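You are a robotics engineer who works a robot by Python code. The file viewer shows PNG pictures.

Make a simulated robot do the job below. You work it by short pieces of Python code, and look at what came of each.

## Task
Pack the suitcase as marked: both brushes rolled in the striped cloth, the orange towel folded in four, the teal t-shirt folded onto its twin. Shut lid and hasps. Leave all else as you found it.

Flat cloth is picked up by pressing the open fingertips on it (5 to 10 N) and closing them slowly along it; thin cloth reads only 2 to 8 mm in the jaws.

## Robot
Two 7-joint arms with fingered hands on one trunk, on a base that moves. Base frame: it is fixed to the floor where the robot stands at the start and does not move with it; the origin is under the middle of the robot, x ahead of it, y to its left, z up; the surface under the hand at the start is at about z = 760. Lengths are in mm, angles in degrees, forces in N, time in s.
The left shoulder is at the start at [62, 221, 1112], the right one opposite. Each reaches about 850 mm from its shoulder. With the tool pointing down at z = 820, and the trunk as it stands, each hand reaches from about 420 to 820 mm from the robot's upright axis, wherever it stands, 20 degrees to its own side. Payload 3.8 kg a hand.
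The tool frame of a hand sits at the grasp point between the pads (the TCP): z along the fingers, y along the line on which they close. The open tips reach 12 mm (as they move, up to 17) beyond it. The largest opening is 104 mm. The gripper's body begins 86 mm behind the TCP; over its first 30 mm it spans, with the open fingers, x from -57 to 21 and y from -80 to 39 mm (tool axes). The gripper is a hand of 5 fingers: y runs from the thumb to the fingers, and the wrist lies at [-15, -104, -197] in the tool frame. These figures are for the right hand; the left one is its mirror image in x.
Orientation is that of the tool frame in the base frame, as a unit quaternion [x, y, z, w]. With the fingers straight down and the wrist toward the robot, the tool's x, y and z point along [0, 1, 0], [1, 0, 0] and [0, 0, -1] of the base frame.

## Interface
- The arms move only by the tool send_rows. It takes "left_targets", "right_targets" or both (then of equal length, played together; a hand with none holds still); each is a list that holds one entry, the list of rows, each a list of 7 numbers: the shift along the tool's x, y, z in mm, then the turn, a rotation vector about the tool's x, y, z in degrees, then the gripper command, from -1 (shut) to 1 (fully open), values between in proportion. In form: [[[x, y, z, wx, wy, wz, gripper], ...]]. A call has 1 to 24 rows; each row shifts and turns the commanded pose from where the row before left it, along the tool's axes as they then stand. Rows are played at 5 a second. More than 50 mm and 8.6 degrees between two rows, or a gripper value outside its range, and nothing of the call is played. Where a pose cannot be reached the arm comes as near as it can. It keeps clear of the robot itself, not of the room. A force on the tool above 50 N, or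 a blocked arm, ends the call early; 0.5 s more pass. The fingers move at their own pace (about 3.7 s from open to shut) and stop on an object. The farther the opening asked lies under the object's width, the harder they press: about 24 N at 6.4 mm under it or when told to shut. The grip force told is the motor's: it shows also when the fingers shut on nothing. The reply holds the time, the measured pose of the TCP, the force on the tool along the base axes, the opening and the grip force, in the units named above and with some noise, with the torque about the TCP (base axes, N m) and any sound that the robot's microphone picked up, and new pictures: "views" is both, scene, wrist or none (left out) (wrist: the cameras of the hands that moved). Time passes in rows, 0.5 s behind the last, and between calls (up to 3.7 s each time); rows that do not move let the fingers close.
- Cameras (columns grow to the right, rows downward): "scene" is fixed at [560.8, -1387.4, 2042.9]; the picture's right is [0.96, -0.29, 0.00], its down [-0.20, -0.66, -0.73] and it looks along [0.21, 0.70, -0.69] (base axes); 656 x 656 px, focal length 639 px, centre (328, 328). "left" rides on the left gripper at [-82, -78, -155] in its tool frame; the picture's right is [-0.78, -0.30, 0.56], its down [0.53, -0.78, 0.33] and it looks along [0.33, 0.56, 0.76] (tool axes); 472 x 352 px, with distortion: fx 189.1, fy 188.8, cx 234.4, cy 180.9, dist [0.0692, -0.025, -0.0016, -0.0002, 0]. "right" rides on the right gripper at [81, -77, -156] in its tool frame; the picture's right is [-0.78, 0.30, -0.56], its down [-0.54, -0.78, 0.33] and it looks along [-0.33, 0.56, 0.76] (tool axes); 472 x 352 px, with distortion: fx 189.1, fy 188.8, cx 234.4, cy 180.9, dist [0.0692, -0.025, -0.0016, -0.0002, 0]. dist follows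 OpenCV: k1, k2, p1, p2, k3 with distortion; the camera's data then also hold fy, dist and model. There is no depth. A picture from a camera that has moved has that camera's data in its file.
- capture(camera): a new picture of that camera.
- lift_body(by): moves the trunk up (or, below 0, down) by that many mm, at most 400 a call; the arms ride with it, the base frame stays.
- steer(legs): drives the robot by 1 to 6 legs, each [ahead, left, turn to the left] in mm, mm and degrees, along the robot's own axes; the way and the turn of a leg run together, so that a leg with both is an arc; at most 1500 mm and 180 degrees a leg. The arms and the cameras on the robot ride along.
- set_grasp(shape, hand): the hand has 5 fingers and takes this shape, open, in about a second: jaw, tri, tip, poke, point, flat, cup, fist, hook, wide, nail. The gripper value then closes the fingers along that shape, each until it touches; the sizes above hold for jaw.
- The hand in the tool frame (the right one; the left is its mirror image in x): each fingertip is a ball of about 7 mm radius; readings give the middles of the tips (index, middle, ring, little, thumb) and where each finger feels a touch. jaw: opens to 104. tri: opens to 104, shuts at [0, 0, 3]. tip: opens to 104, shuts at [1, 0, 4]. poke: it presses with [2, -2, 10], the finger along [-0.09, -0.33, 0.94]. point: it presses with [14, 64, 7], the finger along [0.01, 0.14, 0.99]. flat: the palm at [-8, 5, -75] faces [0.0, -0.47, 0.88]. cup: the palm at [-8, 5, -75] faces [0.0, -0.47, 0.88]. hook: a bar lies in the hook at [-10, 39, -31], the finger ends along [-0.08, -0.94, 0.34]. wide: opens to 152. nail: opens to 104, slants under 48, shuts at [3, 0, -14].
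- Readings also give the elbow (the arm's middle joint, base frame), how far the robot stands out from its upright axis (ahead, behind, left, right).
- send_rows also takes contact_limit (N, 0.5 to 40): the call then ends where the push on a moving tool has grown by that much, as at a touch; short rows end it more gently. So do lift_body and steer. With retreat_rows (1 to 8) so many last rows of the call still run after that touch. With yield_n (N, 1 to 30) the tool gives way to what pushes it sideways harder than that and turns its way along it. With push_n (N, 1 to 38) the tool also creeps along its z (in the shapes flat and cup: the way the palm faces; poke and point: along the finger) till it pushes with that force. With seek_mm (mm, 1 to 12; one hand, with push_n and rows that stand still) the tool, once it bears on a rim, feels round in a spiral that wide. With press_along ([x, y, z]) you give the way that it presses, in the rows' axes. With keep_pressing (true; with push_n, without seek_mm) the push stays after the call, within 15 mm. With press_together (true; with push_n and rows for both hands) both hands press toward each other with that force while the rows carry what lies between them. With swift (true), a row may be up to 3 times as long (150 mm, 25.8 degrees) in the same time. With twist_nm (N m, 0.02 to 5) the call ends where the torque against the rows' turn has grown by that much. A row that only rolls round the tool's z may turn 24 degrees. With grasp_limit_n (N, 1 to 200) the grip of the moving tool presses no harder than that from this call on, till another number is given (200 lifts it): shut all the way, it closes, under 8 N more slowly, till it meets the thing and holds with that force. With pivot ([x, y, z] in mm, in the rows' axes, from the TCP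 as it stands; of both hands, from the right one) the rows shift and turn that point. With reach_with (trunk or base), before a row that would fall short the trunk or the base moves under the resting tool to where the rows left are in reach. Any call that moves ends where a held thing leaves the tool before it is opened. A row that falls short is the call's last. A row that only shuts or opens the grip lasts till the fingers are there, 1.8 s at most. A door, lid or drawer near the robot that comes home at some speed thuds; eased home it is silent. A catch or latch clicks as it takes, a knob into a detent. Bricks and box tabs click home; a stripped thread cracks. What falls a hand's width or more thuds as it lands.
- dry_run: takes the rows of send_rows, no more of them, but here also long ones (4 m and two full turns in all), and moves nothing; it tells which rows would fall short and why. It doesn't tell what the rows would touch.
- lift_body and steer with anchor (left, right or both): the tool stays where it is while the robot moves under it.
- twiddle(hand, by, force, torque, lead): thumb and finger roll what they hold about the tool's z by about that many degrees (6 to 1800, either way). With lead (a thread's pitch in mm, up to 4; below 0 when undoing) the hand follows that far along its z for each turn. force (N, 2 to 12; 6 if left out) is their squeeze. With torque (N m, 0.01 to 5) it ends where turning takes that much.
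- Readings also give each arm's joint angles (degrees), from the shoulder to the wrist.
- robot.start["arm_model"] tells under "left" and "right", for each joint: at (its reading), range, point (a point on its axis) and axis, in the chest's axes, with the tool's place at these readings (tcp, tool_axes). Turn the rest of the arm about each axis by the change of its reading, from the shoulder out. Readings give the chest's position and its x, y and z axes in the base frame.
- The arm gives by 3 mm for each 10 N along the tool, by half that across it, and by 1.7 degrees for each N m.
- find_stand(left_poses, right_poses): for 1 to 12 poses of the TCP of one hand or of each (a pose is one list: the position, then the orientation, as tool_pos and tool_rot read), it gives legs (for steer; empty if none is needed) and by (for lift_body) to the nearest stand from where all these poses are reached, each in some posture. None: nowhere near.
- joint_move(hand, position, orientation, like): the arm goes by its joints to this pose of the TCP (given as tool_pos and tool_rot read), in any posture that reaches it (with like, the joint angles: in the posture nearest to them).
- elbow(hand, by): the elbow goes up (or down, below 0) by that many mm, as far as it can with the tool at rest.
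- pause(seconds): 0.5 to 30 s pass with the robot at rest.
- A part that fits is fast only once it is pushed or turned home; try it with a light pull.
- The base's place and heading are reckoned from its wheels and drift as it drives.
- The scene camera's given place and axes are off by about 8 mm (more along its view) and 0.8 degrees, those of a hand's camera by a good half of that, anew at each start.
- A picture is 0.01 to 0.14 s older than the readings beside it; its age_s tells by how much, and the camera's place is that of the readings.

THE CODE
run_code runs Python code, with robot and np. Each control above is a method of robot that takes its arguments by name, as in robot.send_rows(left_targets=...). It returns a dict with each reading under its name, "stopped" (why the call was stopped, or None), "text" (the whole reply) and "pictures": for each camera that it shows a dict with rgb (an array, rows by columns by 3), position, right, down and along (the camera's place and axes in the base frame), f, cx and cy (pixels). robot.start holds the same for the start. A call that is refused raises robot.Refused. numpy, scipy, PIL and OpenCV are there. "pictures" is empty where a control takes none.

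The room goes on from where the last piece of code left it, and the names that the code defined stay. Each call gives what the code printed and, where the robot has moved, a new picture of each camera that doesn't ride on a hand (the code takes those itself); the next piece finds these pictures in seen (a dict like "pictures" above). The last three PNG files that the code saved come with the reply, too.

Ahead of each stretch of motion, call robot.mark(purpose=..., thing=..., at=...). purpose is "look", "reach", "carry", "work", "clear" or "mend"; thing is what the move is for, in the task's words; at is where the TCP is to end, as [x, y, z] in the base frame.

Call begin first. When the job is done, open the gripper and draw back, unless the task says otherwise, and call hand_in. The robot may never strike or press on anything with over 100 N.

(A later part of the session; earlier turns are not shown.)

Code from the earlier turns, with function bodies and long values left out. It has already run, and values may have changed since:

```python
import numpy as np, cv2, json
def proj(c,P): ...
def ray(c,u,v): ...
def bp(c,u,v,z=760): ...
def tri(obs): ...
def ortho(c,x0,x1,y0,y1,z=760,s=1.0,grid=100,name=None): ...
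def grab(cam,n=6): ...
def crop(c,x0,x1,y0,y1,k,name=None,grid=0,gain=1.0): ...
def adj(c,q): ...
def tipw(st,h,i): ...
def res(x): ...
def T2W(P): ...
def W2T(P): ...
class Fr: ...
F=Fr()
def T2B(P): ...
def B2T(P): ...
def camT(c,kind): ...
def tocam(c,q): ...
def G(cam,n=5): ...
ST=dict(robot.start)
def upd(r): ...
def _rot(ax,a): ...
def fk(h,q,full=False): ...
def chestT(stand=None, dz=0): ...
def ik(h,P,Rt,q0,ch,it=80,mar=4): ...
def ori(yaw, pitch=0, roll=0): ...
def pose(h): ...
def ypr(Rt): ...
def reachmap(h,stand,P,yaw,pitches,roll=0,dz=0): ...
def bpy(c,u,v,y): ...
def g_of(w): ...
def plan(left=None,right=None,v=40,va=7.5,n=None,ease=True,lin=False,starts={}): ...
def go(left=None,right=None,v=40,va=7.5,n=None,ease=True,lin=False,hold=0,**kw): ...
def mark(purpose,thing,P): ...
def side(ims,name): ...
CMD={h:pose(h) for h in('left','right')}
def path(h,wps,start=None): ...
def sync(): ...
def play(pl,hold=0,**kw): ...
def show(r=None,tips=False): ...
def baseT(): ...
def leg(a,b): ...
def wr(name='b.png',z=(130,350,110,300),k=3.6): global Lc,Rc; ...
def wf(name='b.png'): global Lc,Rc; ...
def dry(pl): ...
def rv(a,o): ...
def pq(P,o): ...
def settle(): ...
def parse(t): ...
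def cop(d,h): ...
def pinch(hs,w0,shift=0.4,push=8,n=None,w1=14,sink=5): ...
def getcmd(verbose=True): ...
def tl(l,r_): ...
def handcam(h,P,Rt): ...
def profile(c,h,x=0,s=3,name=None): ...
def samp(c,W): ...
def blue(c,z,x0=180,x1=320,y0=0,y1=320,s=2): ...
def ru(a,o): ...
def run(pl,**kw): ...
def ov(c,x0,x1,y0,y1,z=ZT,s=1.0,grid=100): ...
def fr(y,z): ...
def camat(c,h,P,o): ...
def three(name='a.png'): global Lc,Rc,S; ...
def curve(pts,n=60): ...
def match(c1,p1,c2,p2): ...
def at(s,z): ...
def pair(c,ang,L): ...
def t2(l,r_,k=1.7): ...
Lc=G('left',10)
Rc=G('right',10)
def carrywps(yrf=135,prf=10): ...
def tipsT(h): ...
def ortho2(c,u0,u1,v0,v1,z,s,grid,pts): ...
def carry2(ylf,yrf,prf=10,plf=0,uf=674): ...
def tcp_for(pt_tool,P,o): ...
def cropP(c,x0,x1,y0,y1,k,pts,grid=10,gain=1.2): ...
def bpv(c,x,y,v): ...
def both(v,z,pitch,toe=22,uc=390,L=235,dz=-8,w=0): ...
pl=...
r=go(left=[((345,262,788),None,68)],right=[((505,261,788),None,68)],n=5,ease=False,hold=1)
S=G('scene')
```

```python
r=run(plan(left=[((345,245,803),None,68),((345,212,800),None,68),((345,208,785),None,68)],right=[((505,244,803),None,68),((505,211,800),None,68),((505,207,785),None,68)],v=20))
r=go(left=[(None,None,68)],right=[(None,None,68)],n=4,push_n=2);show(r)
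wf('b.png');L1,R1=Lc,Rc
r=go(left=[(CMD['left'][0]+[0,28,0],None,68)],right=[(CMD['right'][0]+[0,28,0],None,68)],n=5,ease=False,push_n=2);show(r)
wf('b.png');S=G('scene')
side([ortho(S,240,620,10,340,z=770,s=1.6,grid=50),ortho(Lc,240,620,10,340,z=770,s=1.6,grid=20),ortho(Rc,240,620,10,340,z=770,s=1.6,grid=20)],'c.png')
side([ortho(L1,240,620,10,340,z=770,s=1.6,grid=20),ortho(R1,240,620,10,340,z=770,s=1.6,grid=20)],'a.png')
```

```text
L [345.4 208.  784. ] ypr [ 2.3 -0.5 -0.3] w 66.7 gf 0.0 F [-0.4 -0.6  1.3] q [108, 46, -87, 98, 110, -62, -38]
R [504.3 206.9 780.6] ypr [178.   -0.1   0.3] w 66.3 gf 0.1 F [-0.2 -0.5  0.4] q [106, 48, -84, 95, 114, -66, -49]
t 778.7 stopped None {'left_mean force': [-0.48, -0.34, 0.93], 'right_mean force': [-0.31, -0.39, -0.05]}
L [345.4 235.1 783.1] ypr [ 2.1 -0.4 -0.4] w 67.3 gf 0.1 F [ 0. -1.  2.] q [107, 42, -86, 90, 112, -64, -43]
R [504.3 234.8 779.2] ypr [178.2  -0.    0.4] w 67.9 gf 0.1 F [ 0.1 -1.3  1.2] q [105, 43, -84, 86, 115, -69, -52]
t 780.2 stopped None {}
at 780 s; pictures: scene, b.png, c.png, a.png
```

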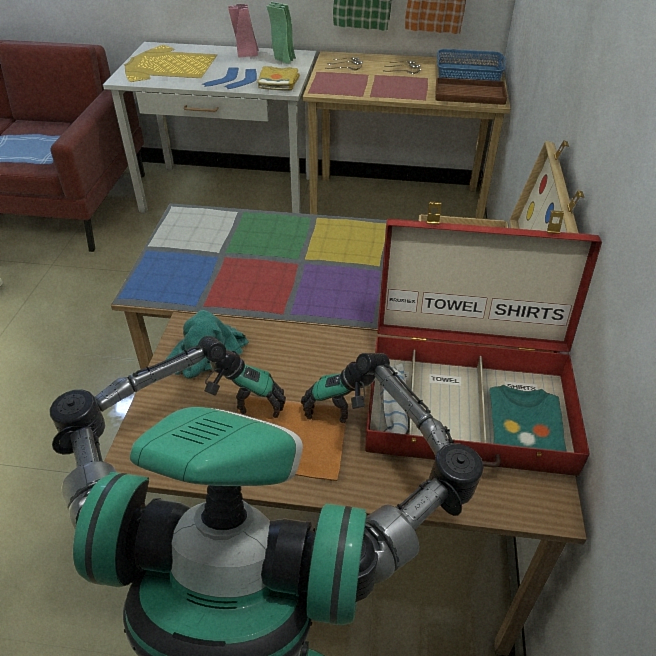

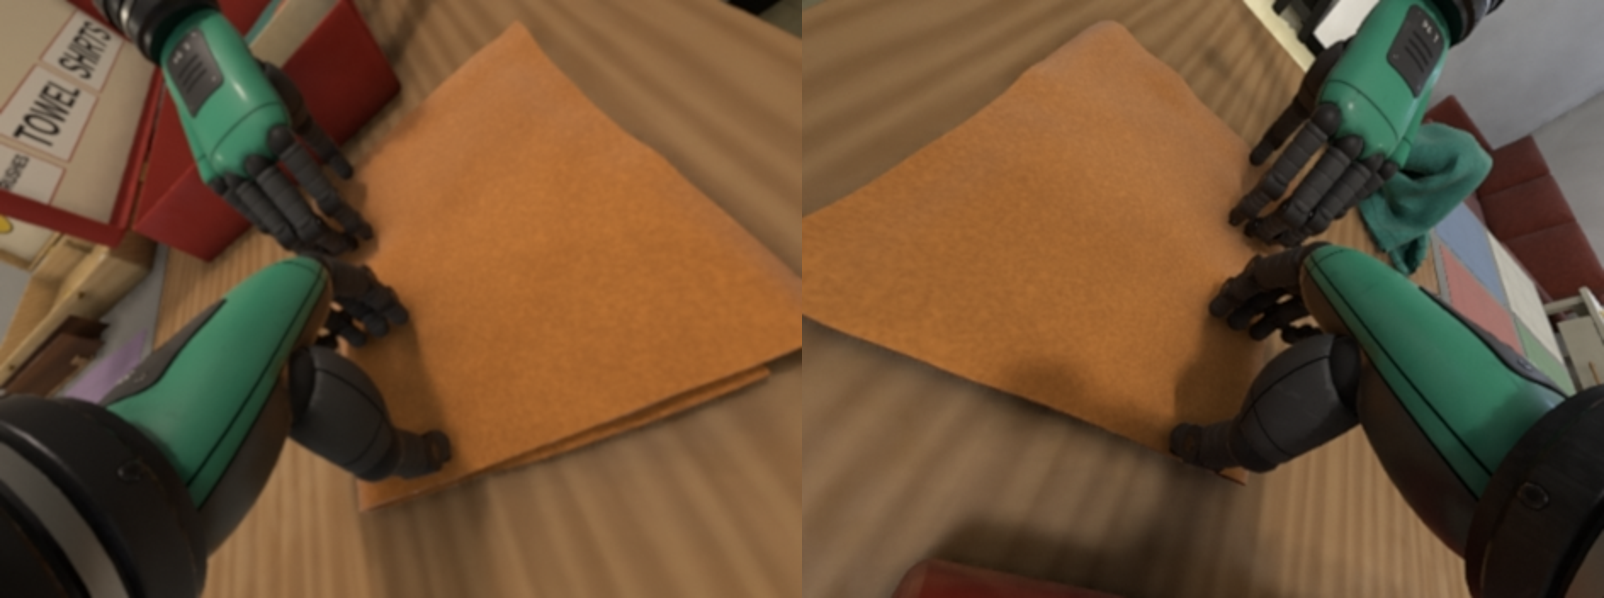

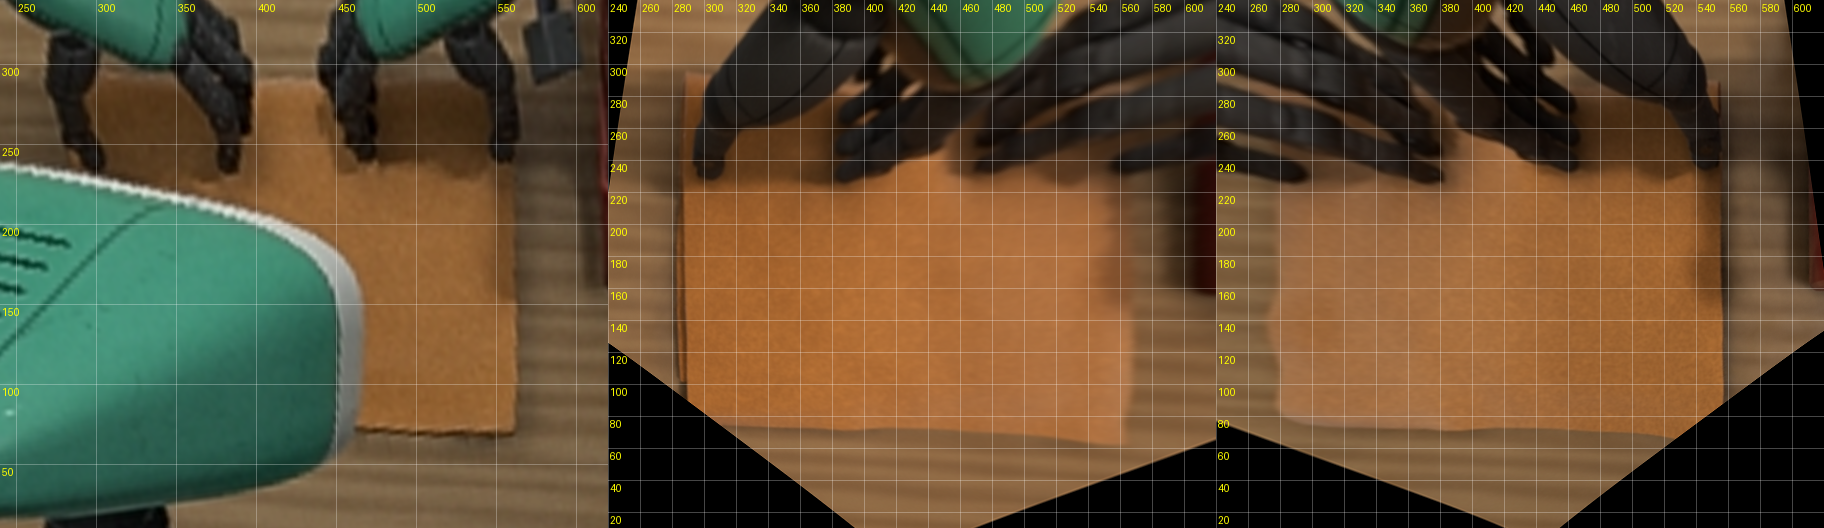

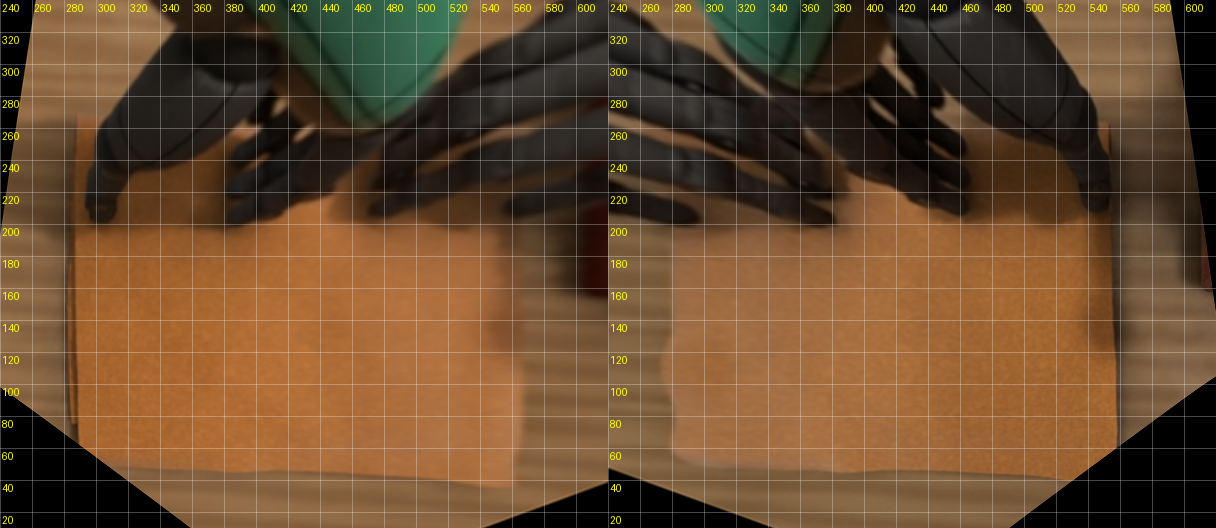

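```python
r=go(left=[(CMD['left'][0]+[0,42,0],None,68)],right=[(CMD['right'][0]+[0,42,0],None,68)],n=5,ease=False,push_n=2);show(r)
mark('mend','orange towel (upper corners)',(540,128,790))
pl=plan(left=[((343,270,808),(4,0),60),((315,175,825),(35,0),36),((304,122,803),(58,0),26)],right=[((507,270,808),(176,0),60),((528,175,825),(145,0),36),((538,118,803),(122,0),26)],v=30)
r=run(pl,hold=1);show(r)
wf('b.png')
side([ortho2(Lc,250,390,70,210,769,6,10,tipsT('left')),ortho2(Rc,460,600,70,210,769,6,10,tipsT('right'))],'c.png')
```

```text
L [345.7 277.2 782.8] ypr [ 2.  -0.3 -0.4] w 67.6 gf 0.0 F [ 0.4 -1.4  2.4] q [106, 35, -84, 77, 113, -67, -49]
R [504.5 277.  778.8] ypr [178.2  -0.4   0.1] w 56.1 gf 1.0 F [-1.5 -1.3  1.4] q [105, 36, -82, 73, 115, -72, -58]
t 781.8 stopped None {}
L [303.7 122.9 802.8] ypr [57.8  0.   0.2] w 27.0 gf 0.1 F [-0.1 -0.3  0.5] q [117, 65, -93, 138, 67, -64, 50]
R [537.4 118.1 802.4] ypr [121.8  -0.1   0.4] w 25.7 gf 0.2 F [-0.2 -0.4 -0.2] q [113, 72, -89, 137, 72, -61, 37]
t 784.5 stopped None {}
at 784 s; pictures: scene, b.png, c.png
```

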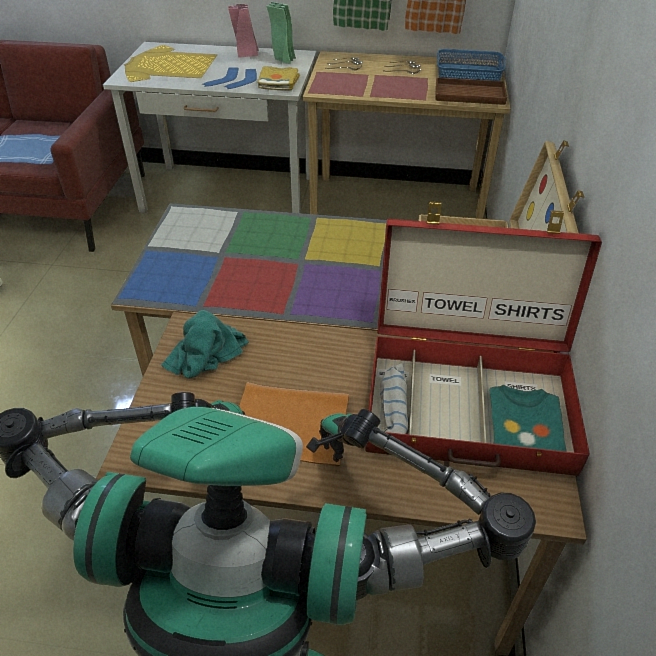

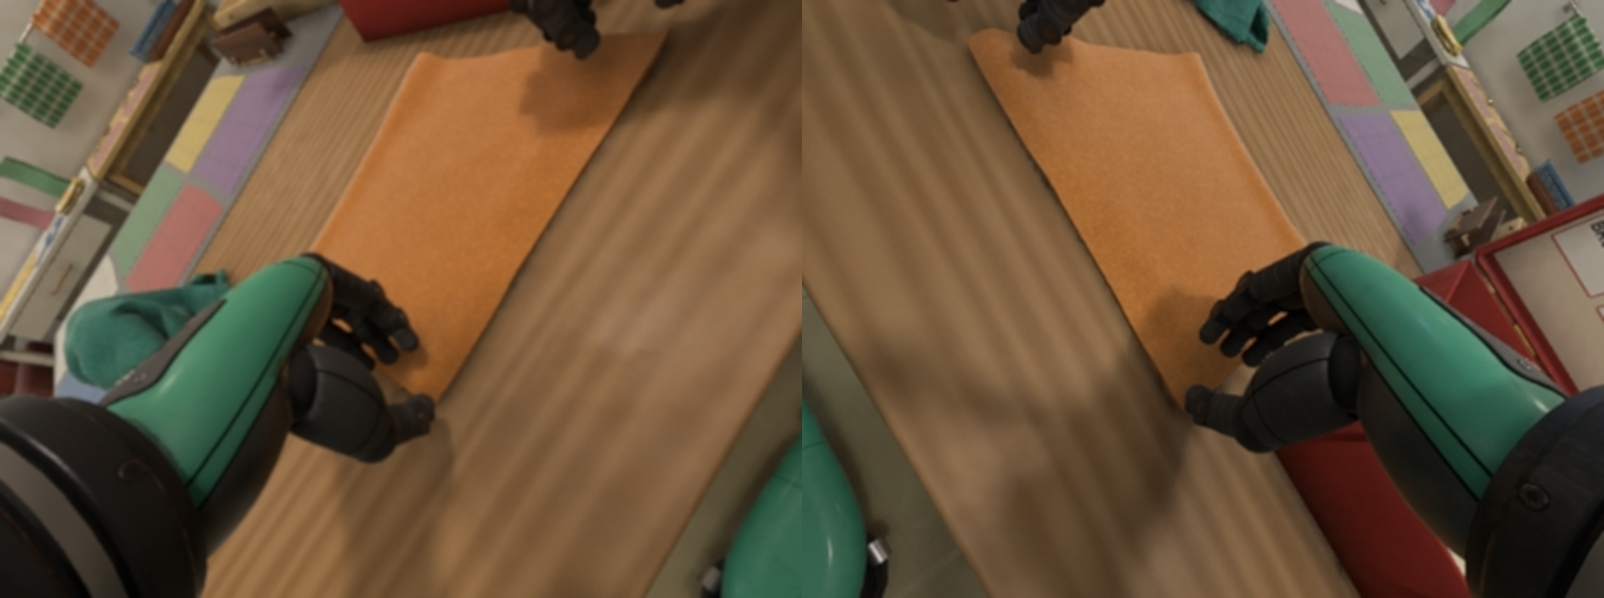

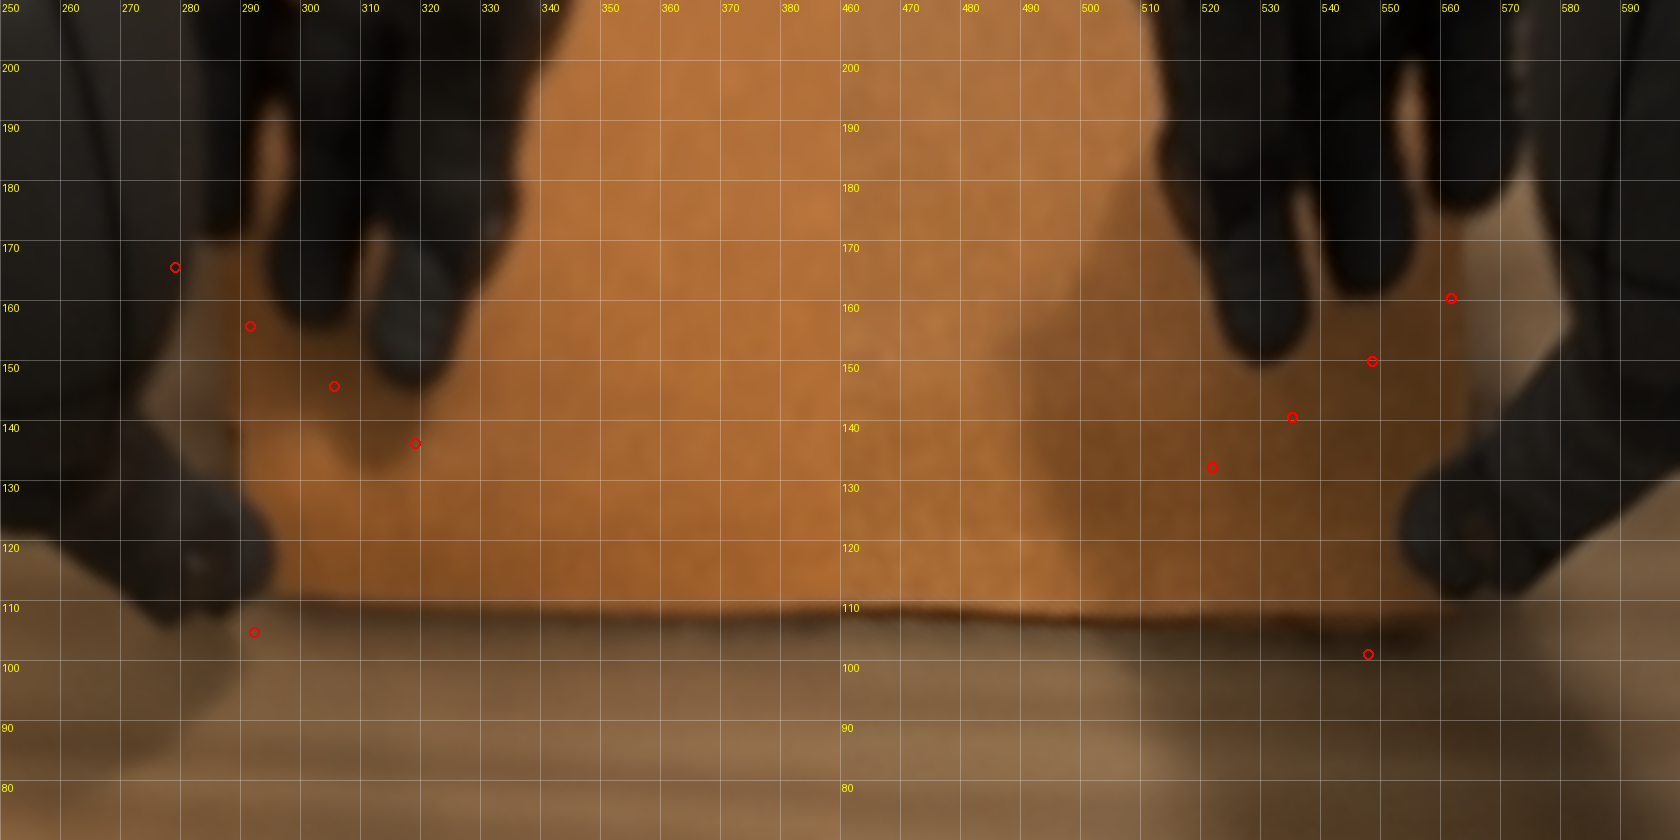

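```python
r=run(plan(left=[((307,126,783),(66,0),28)],right=[((542,117,781),(114,0),28)],n=3,ease=False))
r=pinch(['left','right'],28,shift=0.5,push=6,w1=13,sink=2)
r=go(left=[(CMD['left'][0]+[0,3,28],None,0)],right=[(CMD['right'][0]+[0,3,28],None,0)],n=4,hold=1);show(r)
wf('b.png')
```

```text
z at press {'left': np.float64(780.2), 'right': np.float64(778.2)} {'left': (array([-0.7, -0.3, -5.1]), array([10. , 26.5])), 'right': (array([ 1.1,  0.3, -6.5]), array([-12.3,  28.8]))} closing: stopped in row 4 (right hand): the held thing left the tool; the commanded pose is now the measured one [(13.6, 779.5, 1.4), (10.8, 777.1, 2.2)]
L [308.6 130.5 780.4] ypr [65.8  0.5  0.1] w 0.0 gf 24.1 F [ 0.2 -0.1  3.2] q [114, 61, -94, 138, 58, -68, 62]
R [539.1 120.1 777.1] ypr [113.8  -0.    0. ] w 0.0 gf 23.8 F [-1.2 -0.9  3.1] q [110, 70, -90, 139, 62, -63, 49]
t 791.1 stopped None {'left_mean force': [-0.02, 0.08, 3.35], 'right_mean force': [-0.81, 0.1, 4.21]}
L [309.  134.1 806.9] ypr [65.8  0.3 -0. ] w 0.0 gf 3.0 F [-0.1 -0.4  0.3] q [116, 61, -91, 137, 63, -70, 60]
R [540.  123.6 803.6] ypr [113.6  -0.1  -0.1] w 0.0 gf 3.2 F [-0.2 -0.6 -0.3] q [112, 70, -87, 138, 67, -66, 47]
t 792.6 stopped None {}
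at 793 s; pictures: scene, b.png
```

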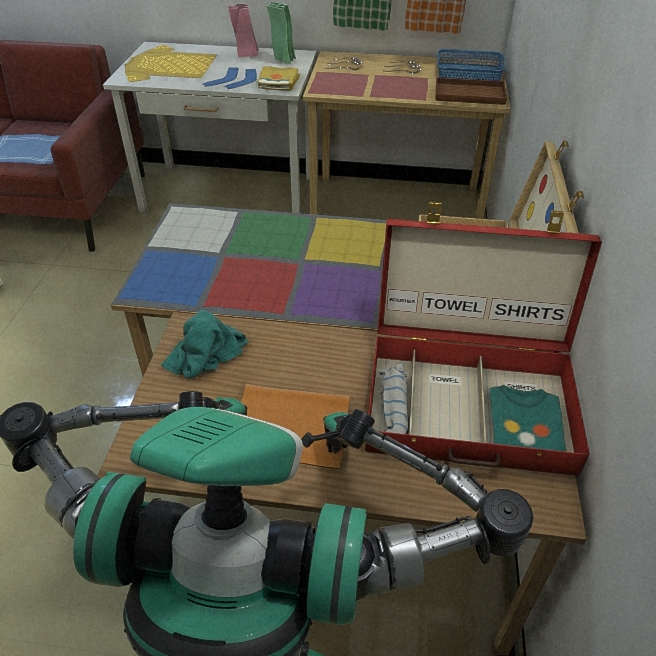

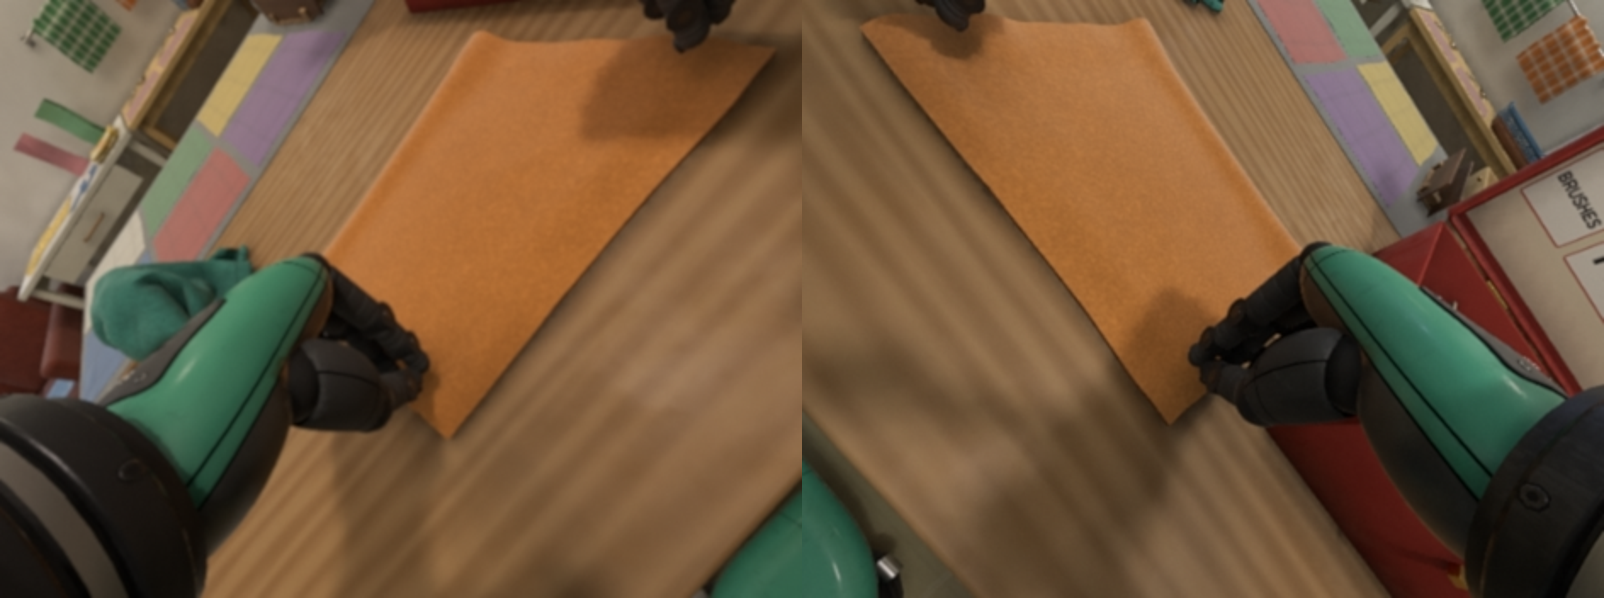

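```python
im=side([ortho2(Lc,250,390,70,210,769,6,10,tipsT('left')),ortho2(Rc,460,600,70,210,769,6,10,tipsT('right'))],'c.png')
pl=plan(left=[((307,126,800),(58,8),30),((307,127,782),(54,10),30)],right=[((541,118,798),(122,8),30),((541,119,780),(126,10),30)],n=6)
print(dry(pl))
```

```text
every row is in reach
at 793 s; pictures: scene, c.png
```

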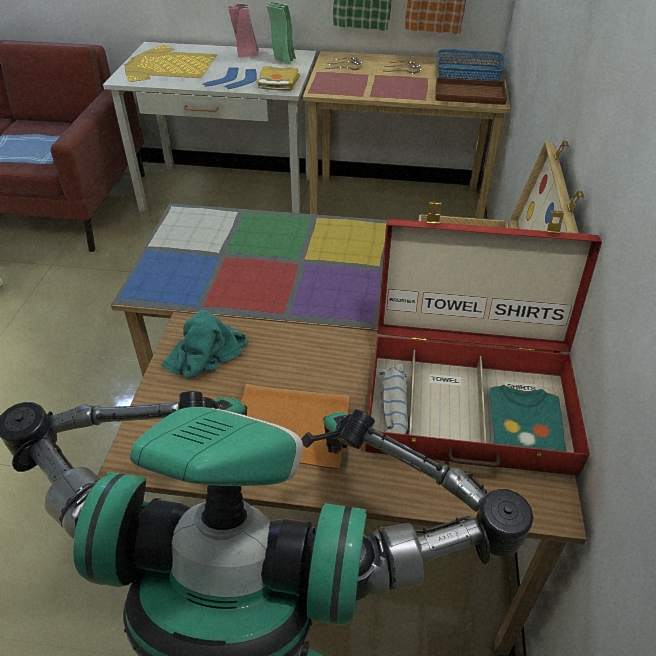

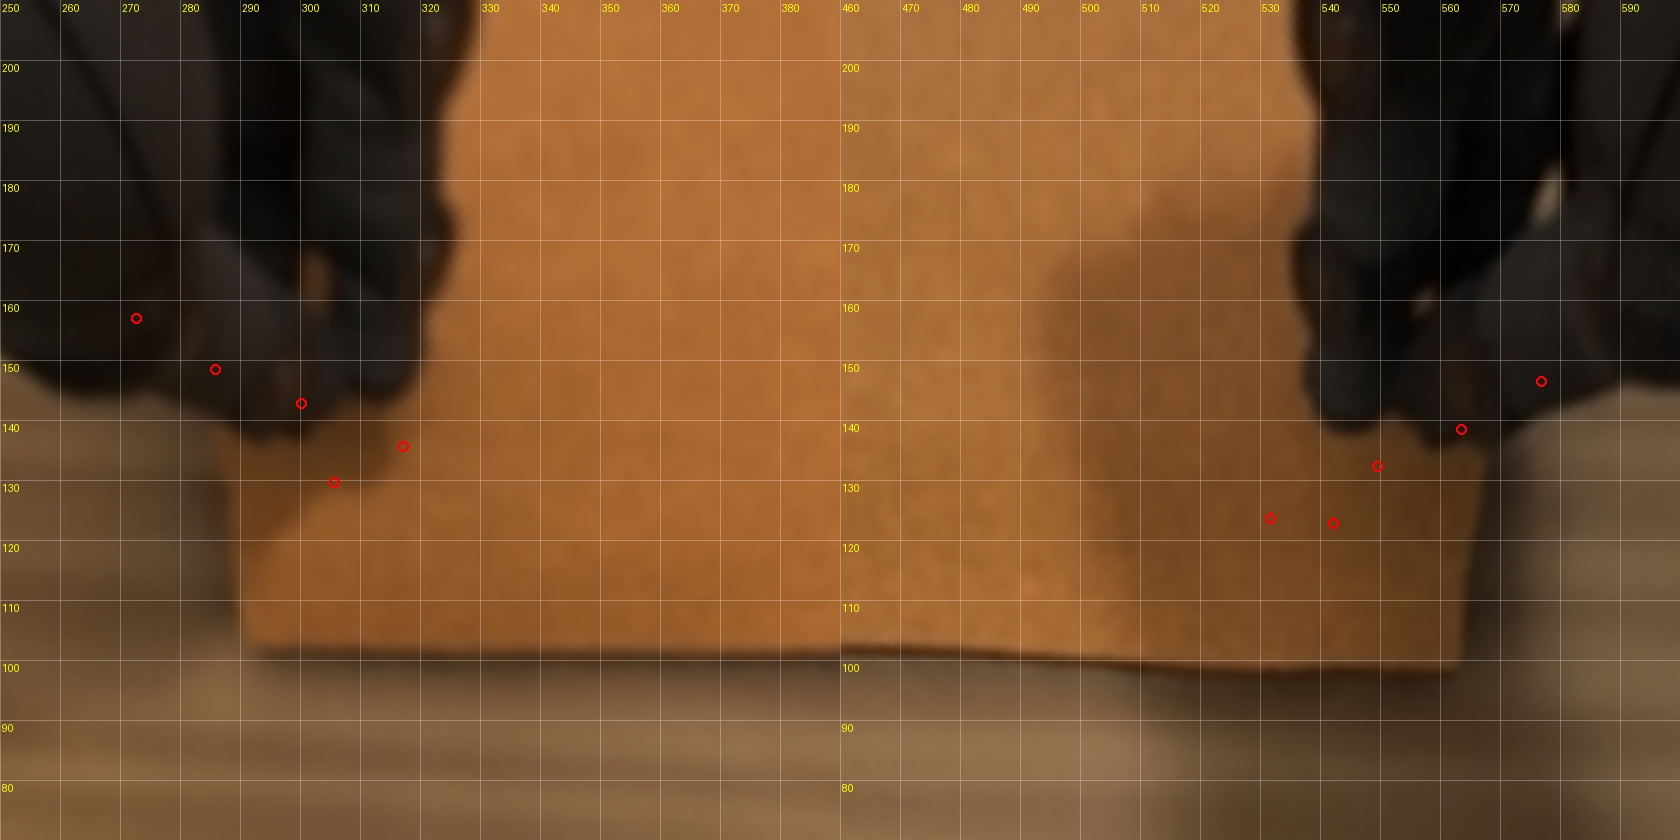

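```python
pl=plan(left=[((310,121,802),(58,8),30),((311,119,782),(55,10),30)],right=[((539,112,800),(122,8),30),((538,110,780),(125,10),30)],n=7)
r=run(pl)
r=go(left=[(None,None,30)],right=[(None,None,30)],n=5,push_n=7);show(r,tips=True)
for h in('left','right'):print(cop(ST,h),[ (k,ST[k]) for k in ST if k.startswith(h) and 'touch' in k])
wf('b.png')
side([ortho2(Lc,250,390,60,200,769,6,10,tipsT('left')),ortho2(Rc,460,600,60,200,769,6,10,tipsT('right'))],'c.png')
```

```text
L [312.1 120.8 778.9] ypr [54.7  9.8 -0.1] w 30.1 gf 0.1 F [-1.6 -2.2  6.9] q [109, 70, -94, 143, 49, -54, 53]
   tips [[-5.7, 21.9, 3.7], [11.1, 21.5, 4.9], [27.9, 23.4, 0.1], [43.2, 24.4, -11.7], [0.2, -23.6, 3.2]]
R [538.4 111.2 777.8] ypr [125.2  10.   -0.1] w 29.8 gf 0.0 F [ 0.6 -1.4  6.4] q [104, 80, -90, 143, 59, -46, 36]
   tips [[6.3, 21.6, 4.0], [-10.3, 22.6, 3.2], [-27.6, 22.6, 0.1], [-42.8, 23.9, -11.8], [-0.2, -21.4, 2.8]]
t 797.3 stopped None {'left_mean force': [-1.67, -0.77, 4.2], 'left_touch': [None, None, None, None, [-3.0, -25.7, 11.3]], 'right_mean force': [-0.28, -1.23, 4.54], 'right_touch': [None, None, None, None, [3.7, -25.2, 12.5]]}
(array([ 0.1, -1.5, -7.3]), array([ -0.1, -11.9])) [('left_touch', [None, None, None, None, [-3.0, -25.7, 11.3]])]
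(array([ 0.3, -0.3, -6.6]), array([-11.6, -13.7])) [('right_touch', [None, None, None, None, [3.7, -25.2, 12.5]])]
at 797 s; pictures: scene, b.png, c.png
```

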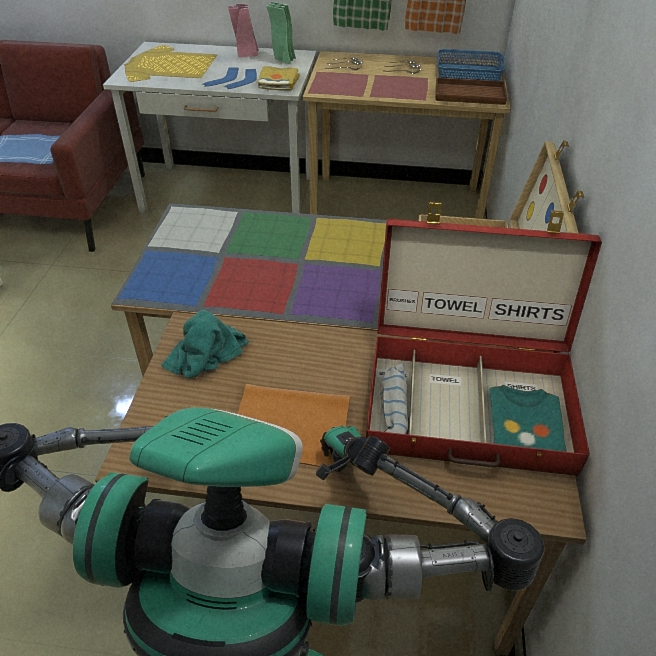

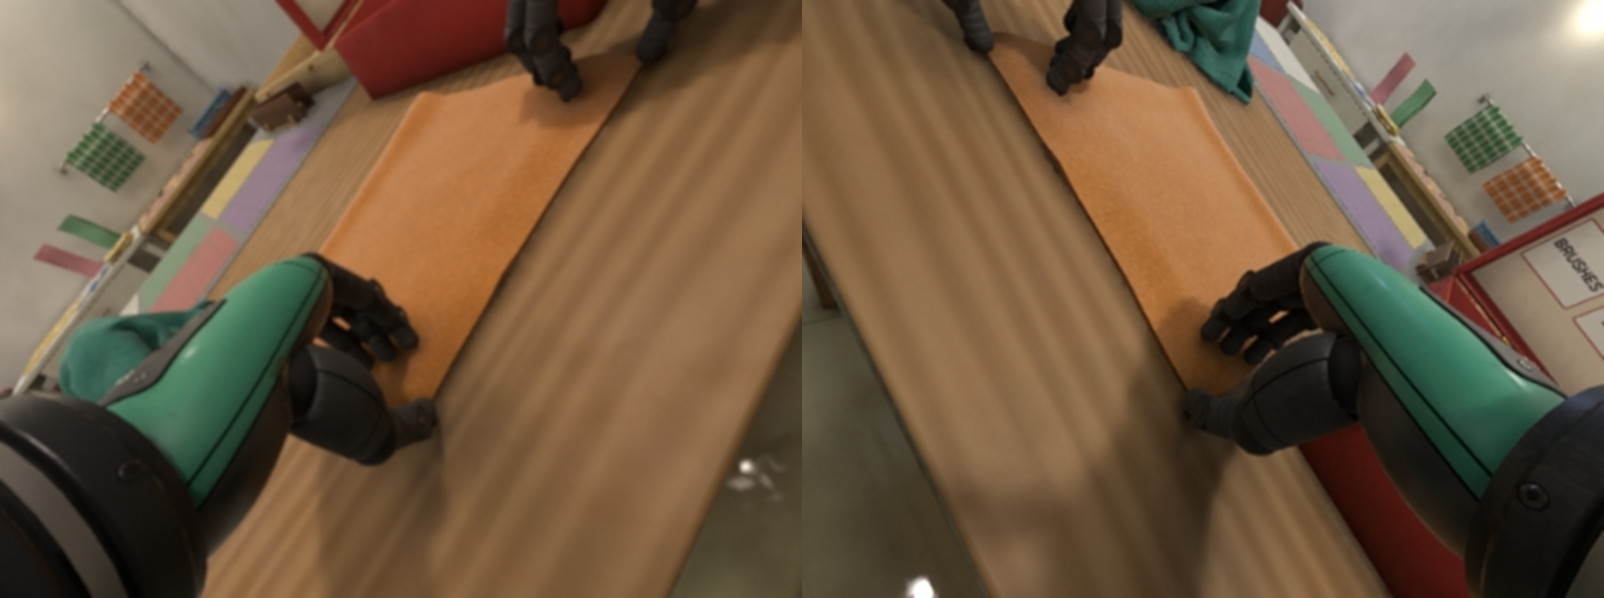

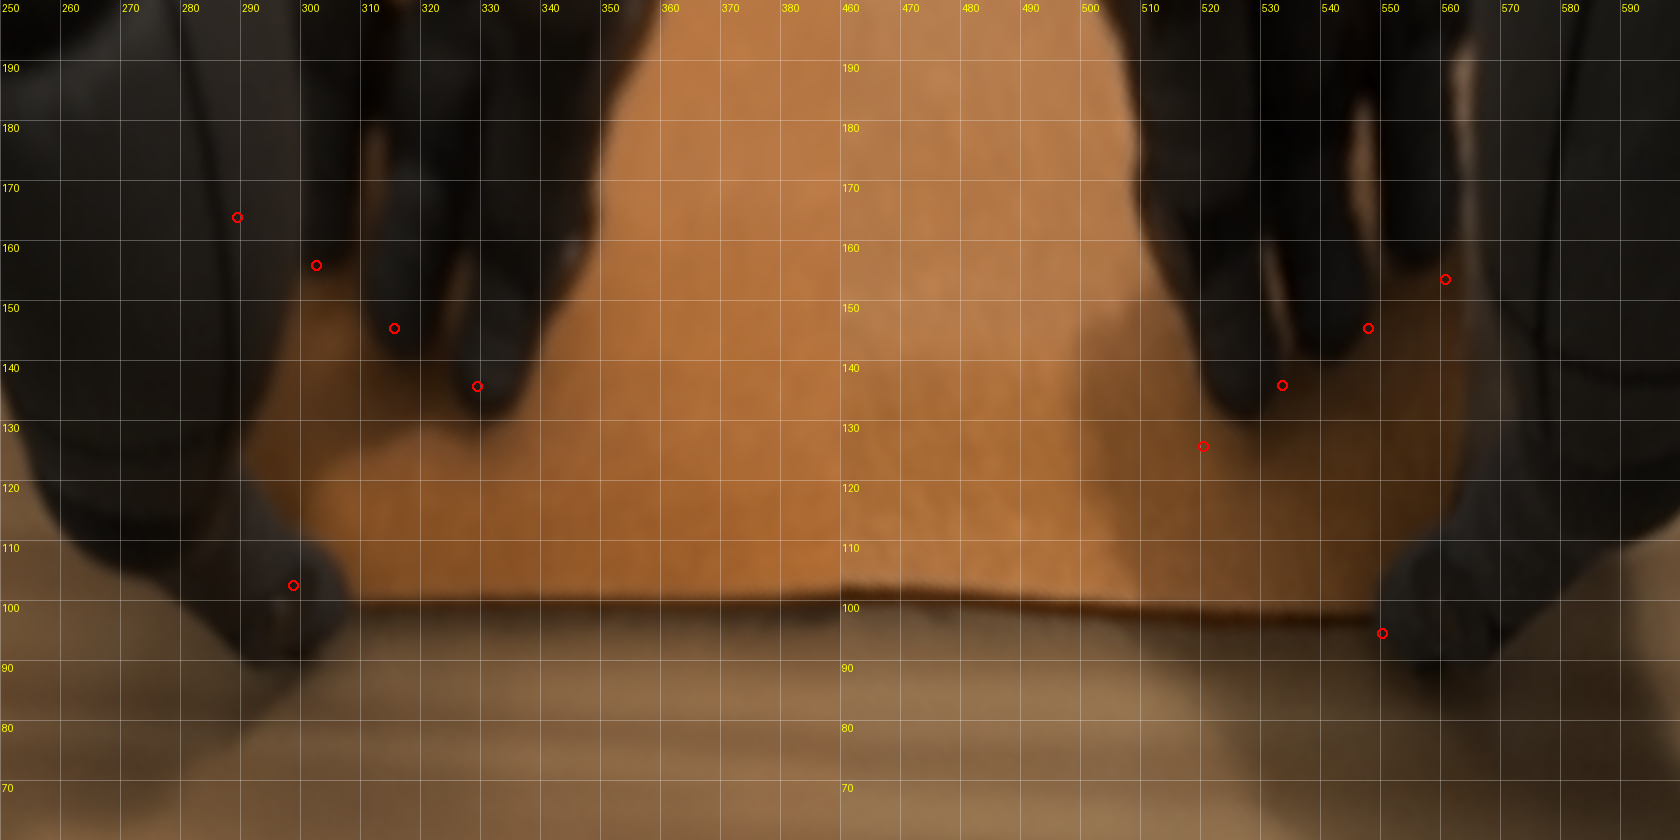

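```python
def closeP(hs,w0,w1=14,shift=0.35,push=8,sink=3,dp=0,dyaw=0,n=None):
    n=n or int(np.ceil((w0-w1)/3.2));kw={}
    for h in hs:
        P,Rt=CMD[h];y=Rt.apply([0,1,0]);y[2]=0;y/=np.linalg.norm(y);a=ypr(Rt)
        kw[h]=[(P+y*shift*(w0-w1)-[0,0,sink],(a[0]+(dyaw if h=='right' else -dyaw),a[1]+dp,a[2]),w1)]
    r=go(**kw,n=n,ease=False,push_n=push)
    print('closing:',r['stopped'],[(ST[h+'_width'],ST[h+'_tool_pos'][2],cop(ST,h)) for h in hs]);return r
def shut(hs):
    r=go(**{h:[(None,None,0)] for h in hs},n=1,hold=2)
    for h in hs:
        P,Rt=pose(h);f=F.R.inv().apply(ST[h+'_contact_force']);CMD[h]=(P-[0,0,0.5*max(f[2],0)],Rt)
    show(r);return r
r=closeP(['left','right'],30,14,dp=3,dyaw=2)
wf('b.png')
```

```text
closing: None [(9.9, 775.5, (array([-0. ,  1.6, -9.2]), array([ 5.9, 15.3]))), (13.6, 774.1, (array([ 0.9,  0.6, -7.5]), array([-21.4,  19.6])))]
at 799 s; pictures: scene, b.png
```

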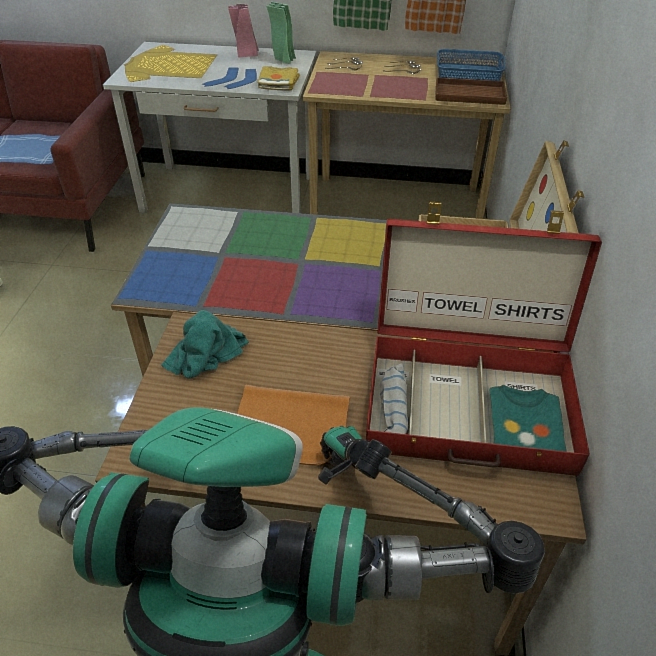

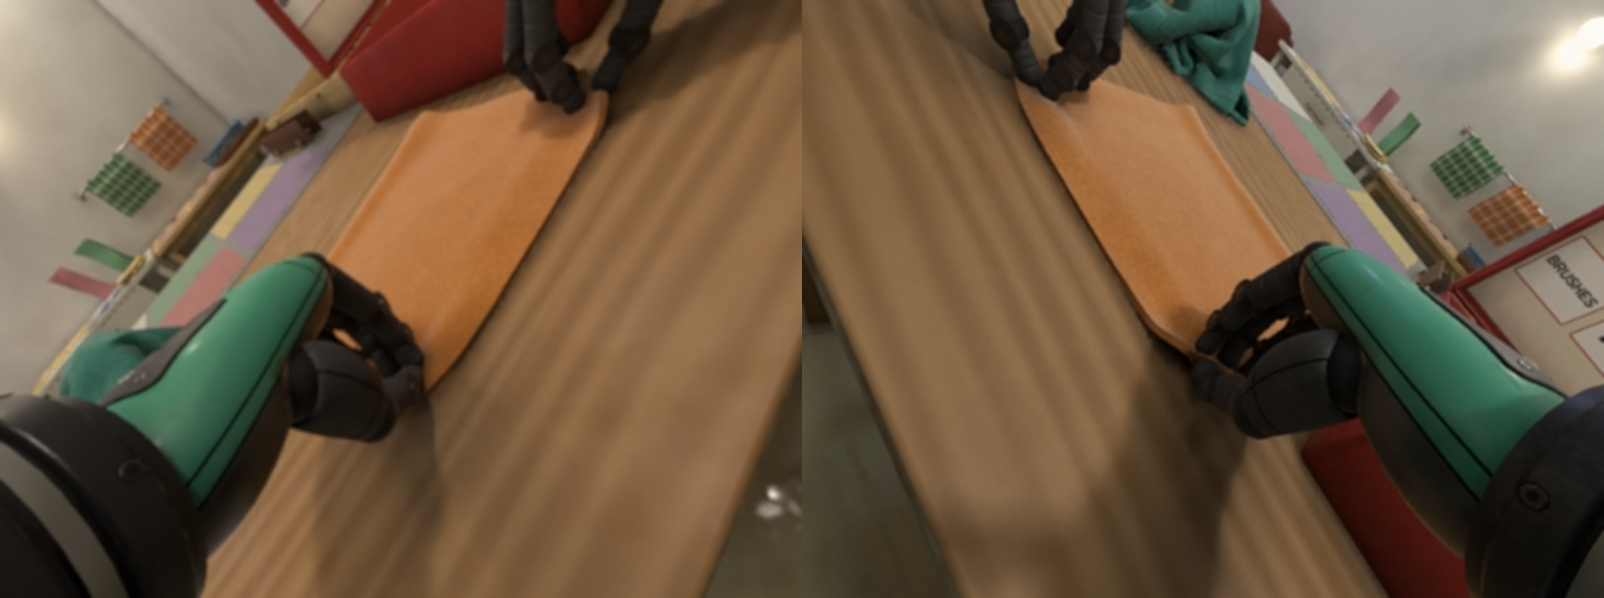

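```python
r=shut(['right'])
Pl=pose('left')[0];Pr=CMD['right'][0]
pl=plan(left=[(Pl+[0,0,14],None,14),((318,112,795),(52,10),40)],right=[(Pr+[0,2,14],None,0),(Pr+[-3,12,50],(125,8),0)],n=7)
r=run(pl,hold=1);show(r)
wf('b.png')
```

```text
L [316.4 126.2 776.4] ypr [52.9 13.2  0.2] w 7.4 gf 0.1 F [-0.1  0.2 10.2] q [107, 72, -95, 143, 44, -49, 53]
R [533.8 117.6 774.8] ypr [127.1  13.4  -0.4] w 5.3 gf 24.0 F [-1.2  1.1  8.5] q [103, 81, -91, 142, 55, -41, 35]
t 800.5 stopped None {'left_mean force': [0.04, 0.22, 10.26], 'right_mean force': [-0.58, 0.51, 7.95]}
!! off by left [ 0.5  2.7 -4.1]
L [318.5 114.7 790.9] ypr [52.1  9.4 -0.3] w 38.1 gf 0.0 F [-0.5 -0.4  0.4] q [110, 70, -92, 144, 54, -54, 50]
R [531.6 129.4 820.1] ypr [125.    7.6   0.2] w 0.9 gf 24.3 F [-0.7 -0.6 -0.6] q [109, 75, -84, 138, 71, -54, 33]
t 802.7 stopped None {}
at 803 s; pictures: scene, b.png
```

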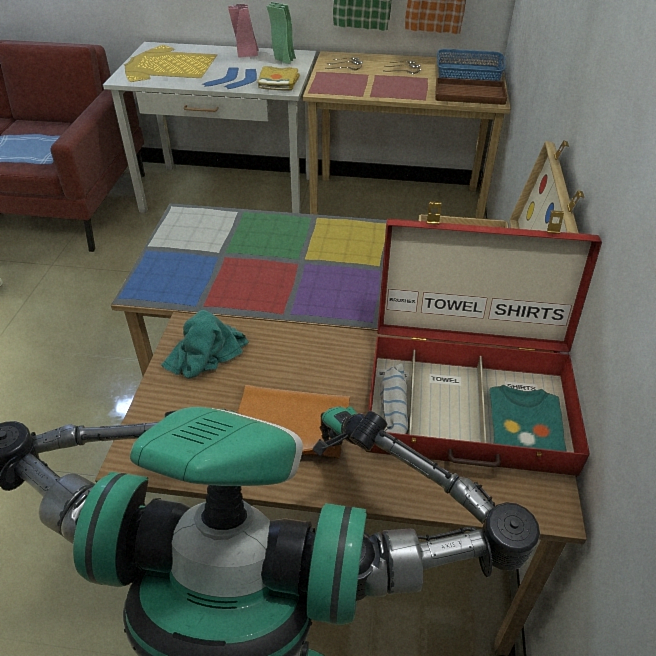

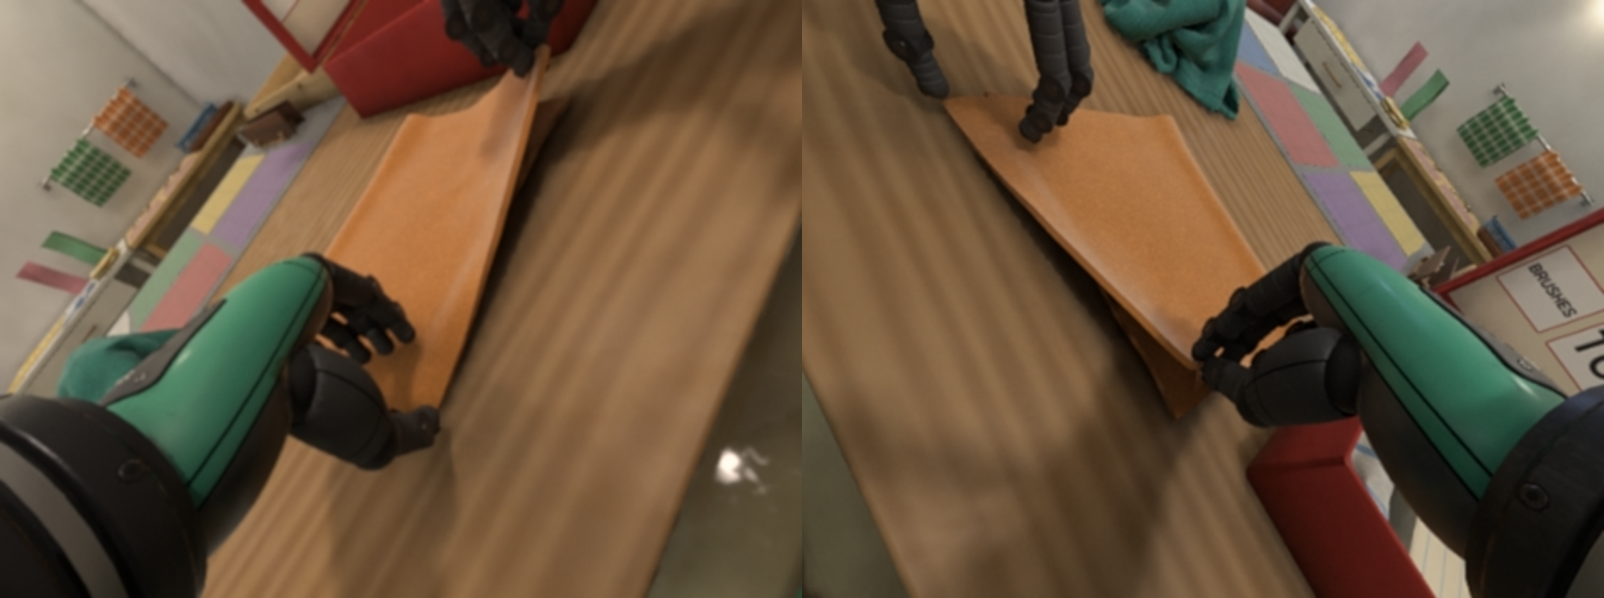

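```python
thumbL=(0,-27,3)
o=(55,16,0)
Pt=tcp_for(thumbL,(384,93,773),o);print(Pt)
pl=plan(left=[(Pt+[-25,0,14],(54,13,0),40),(Pt,o,40)],right=[((530,135,835),(125,6),0),((528,142,850),(125,5),0)],n=6)
print(dry(pl))
r=run(pl,hold=1);show(r)
wf('b.png')
side([ortho2(Lc,270,500,50,220,769,4,20,tipsT('left')),crop(Rc,70,270,40,240,3.4,gain=1.3)],'c.png')
```

```text
[398.4 113.6 783.3]
every row is in reach
L [397.8 114.5 782. ] ypr [55.  15.5 -0.2] w 40.0 gf 0.1 F [-3.3 -0.9  7.6] q [105, 52, -93, 142, 33, -63, 71]
R [529.2 142.5 848.7] ypr [125.    5.    0.3] w 0.9 gf 24.3 F [-0.7 -0.6 -0.7] q [112, 70, -81, 133, 78, -60, 31]
t 804.9 stopped None {'left_touch': [None, None, None, None, [-1.9, -30.8, 12.4]]}
at 805 s; pictures: scene, b.png, c.png
```

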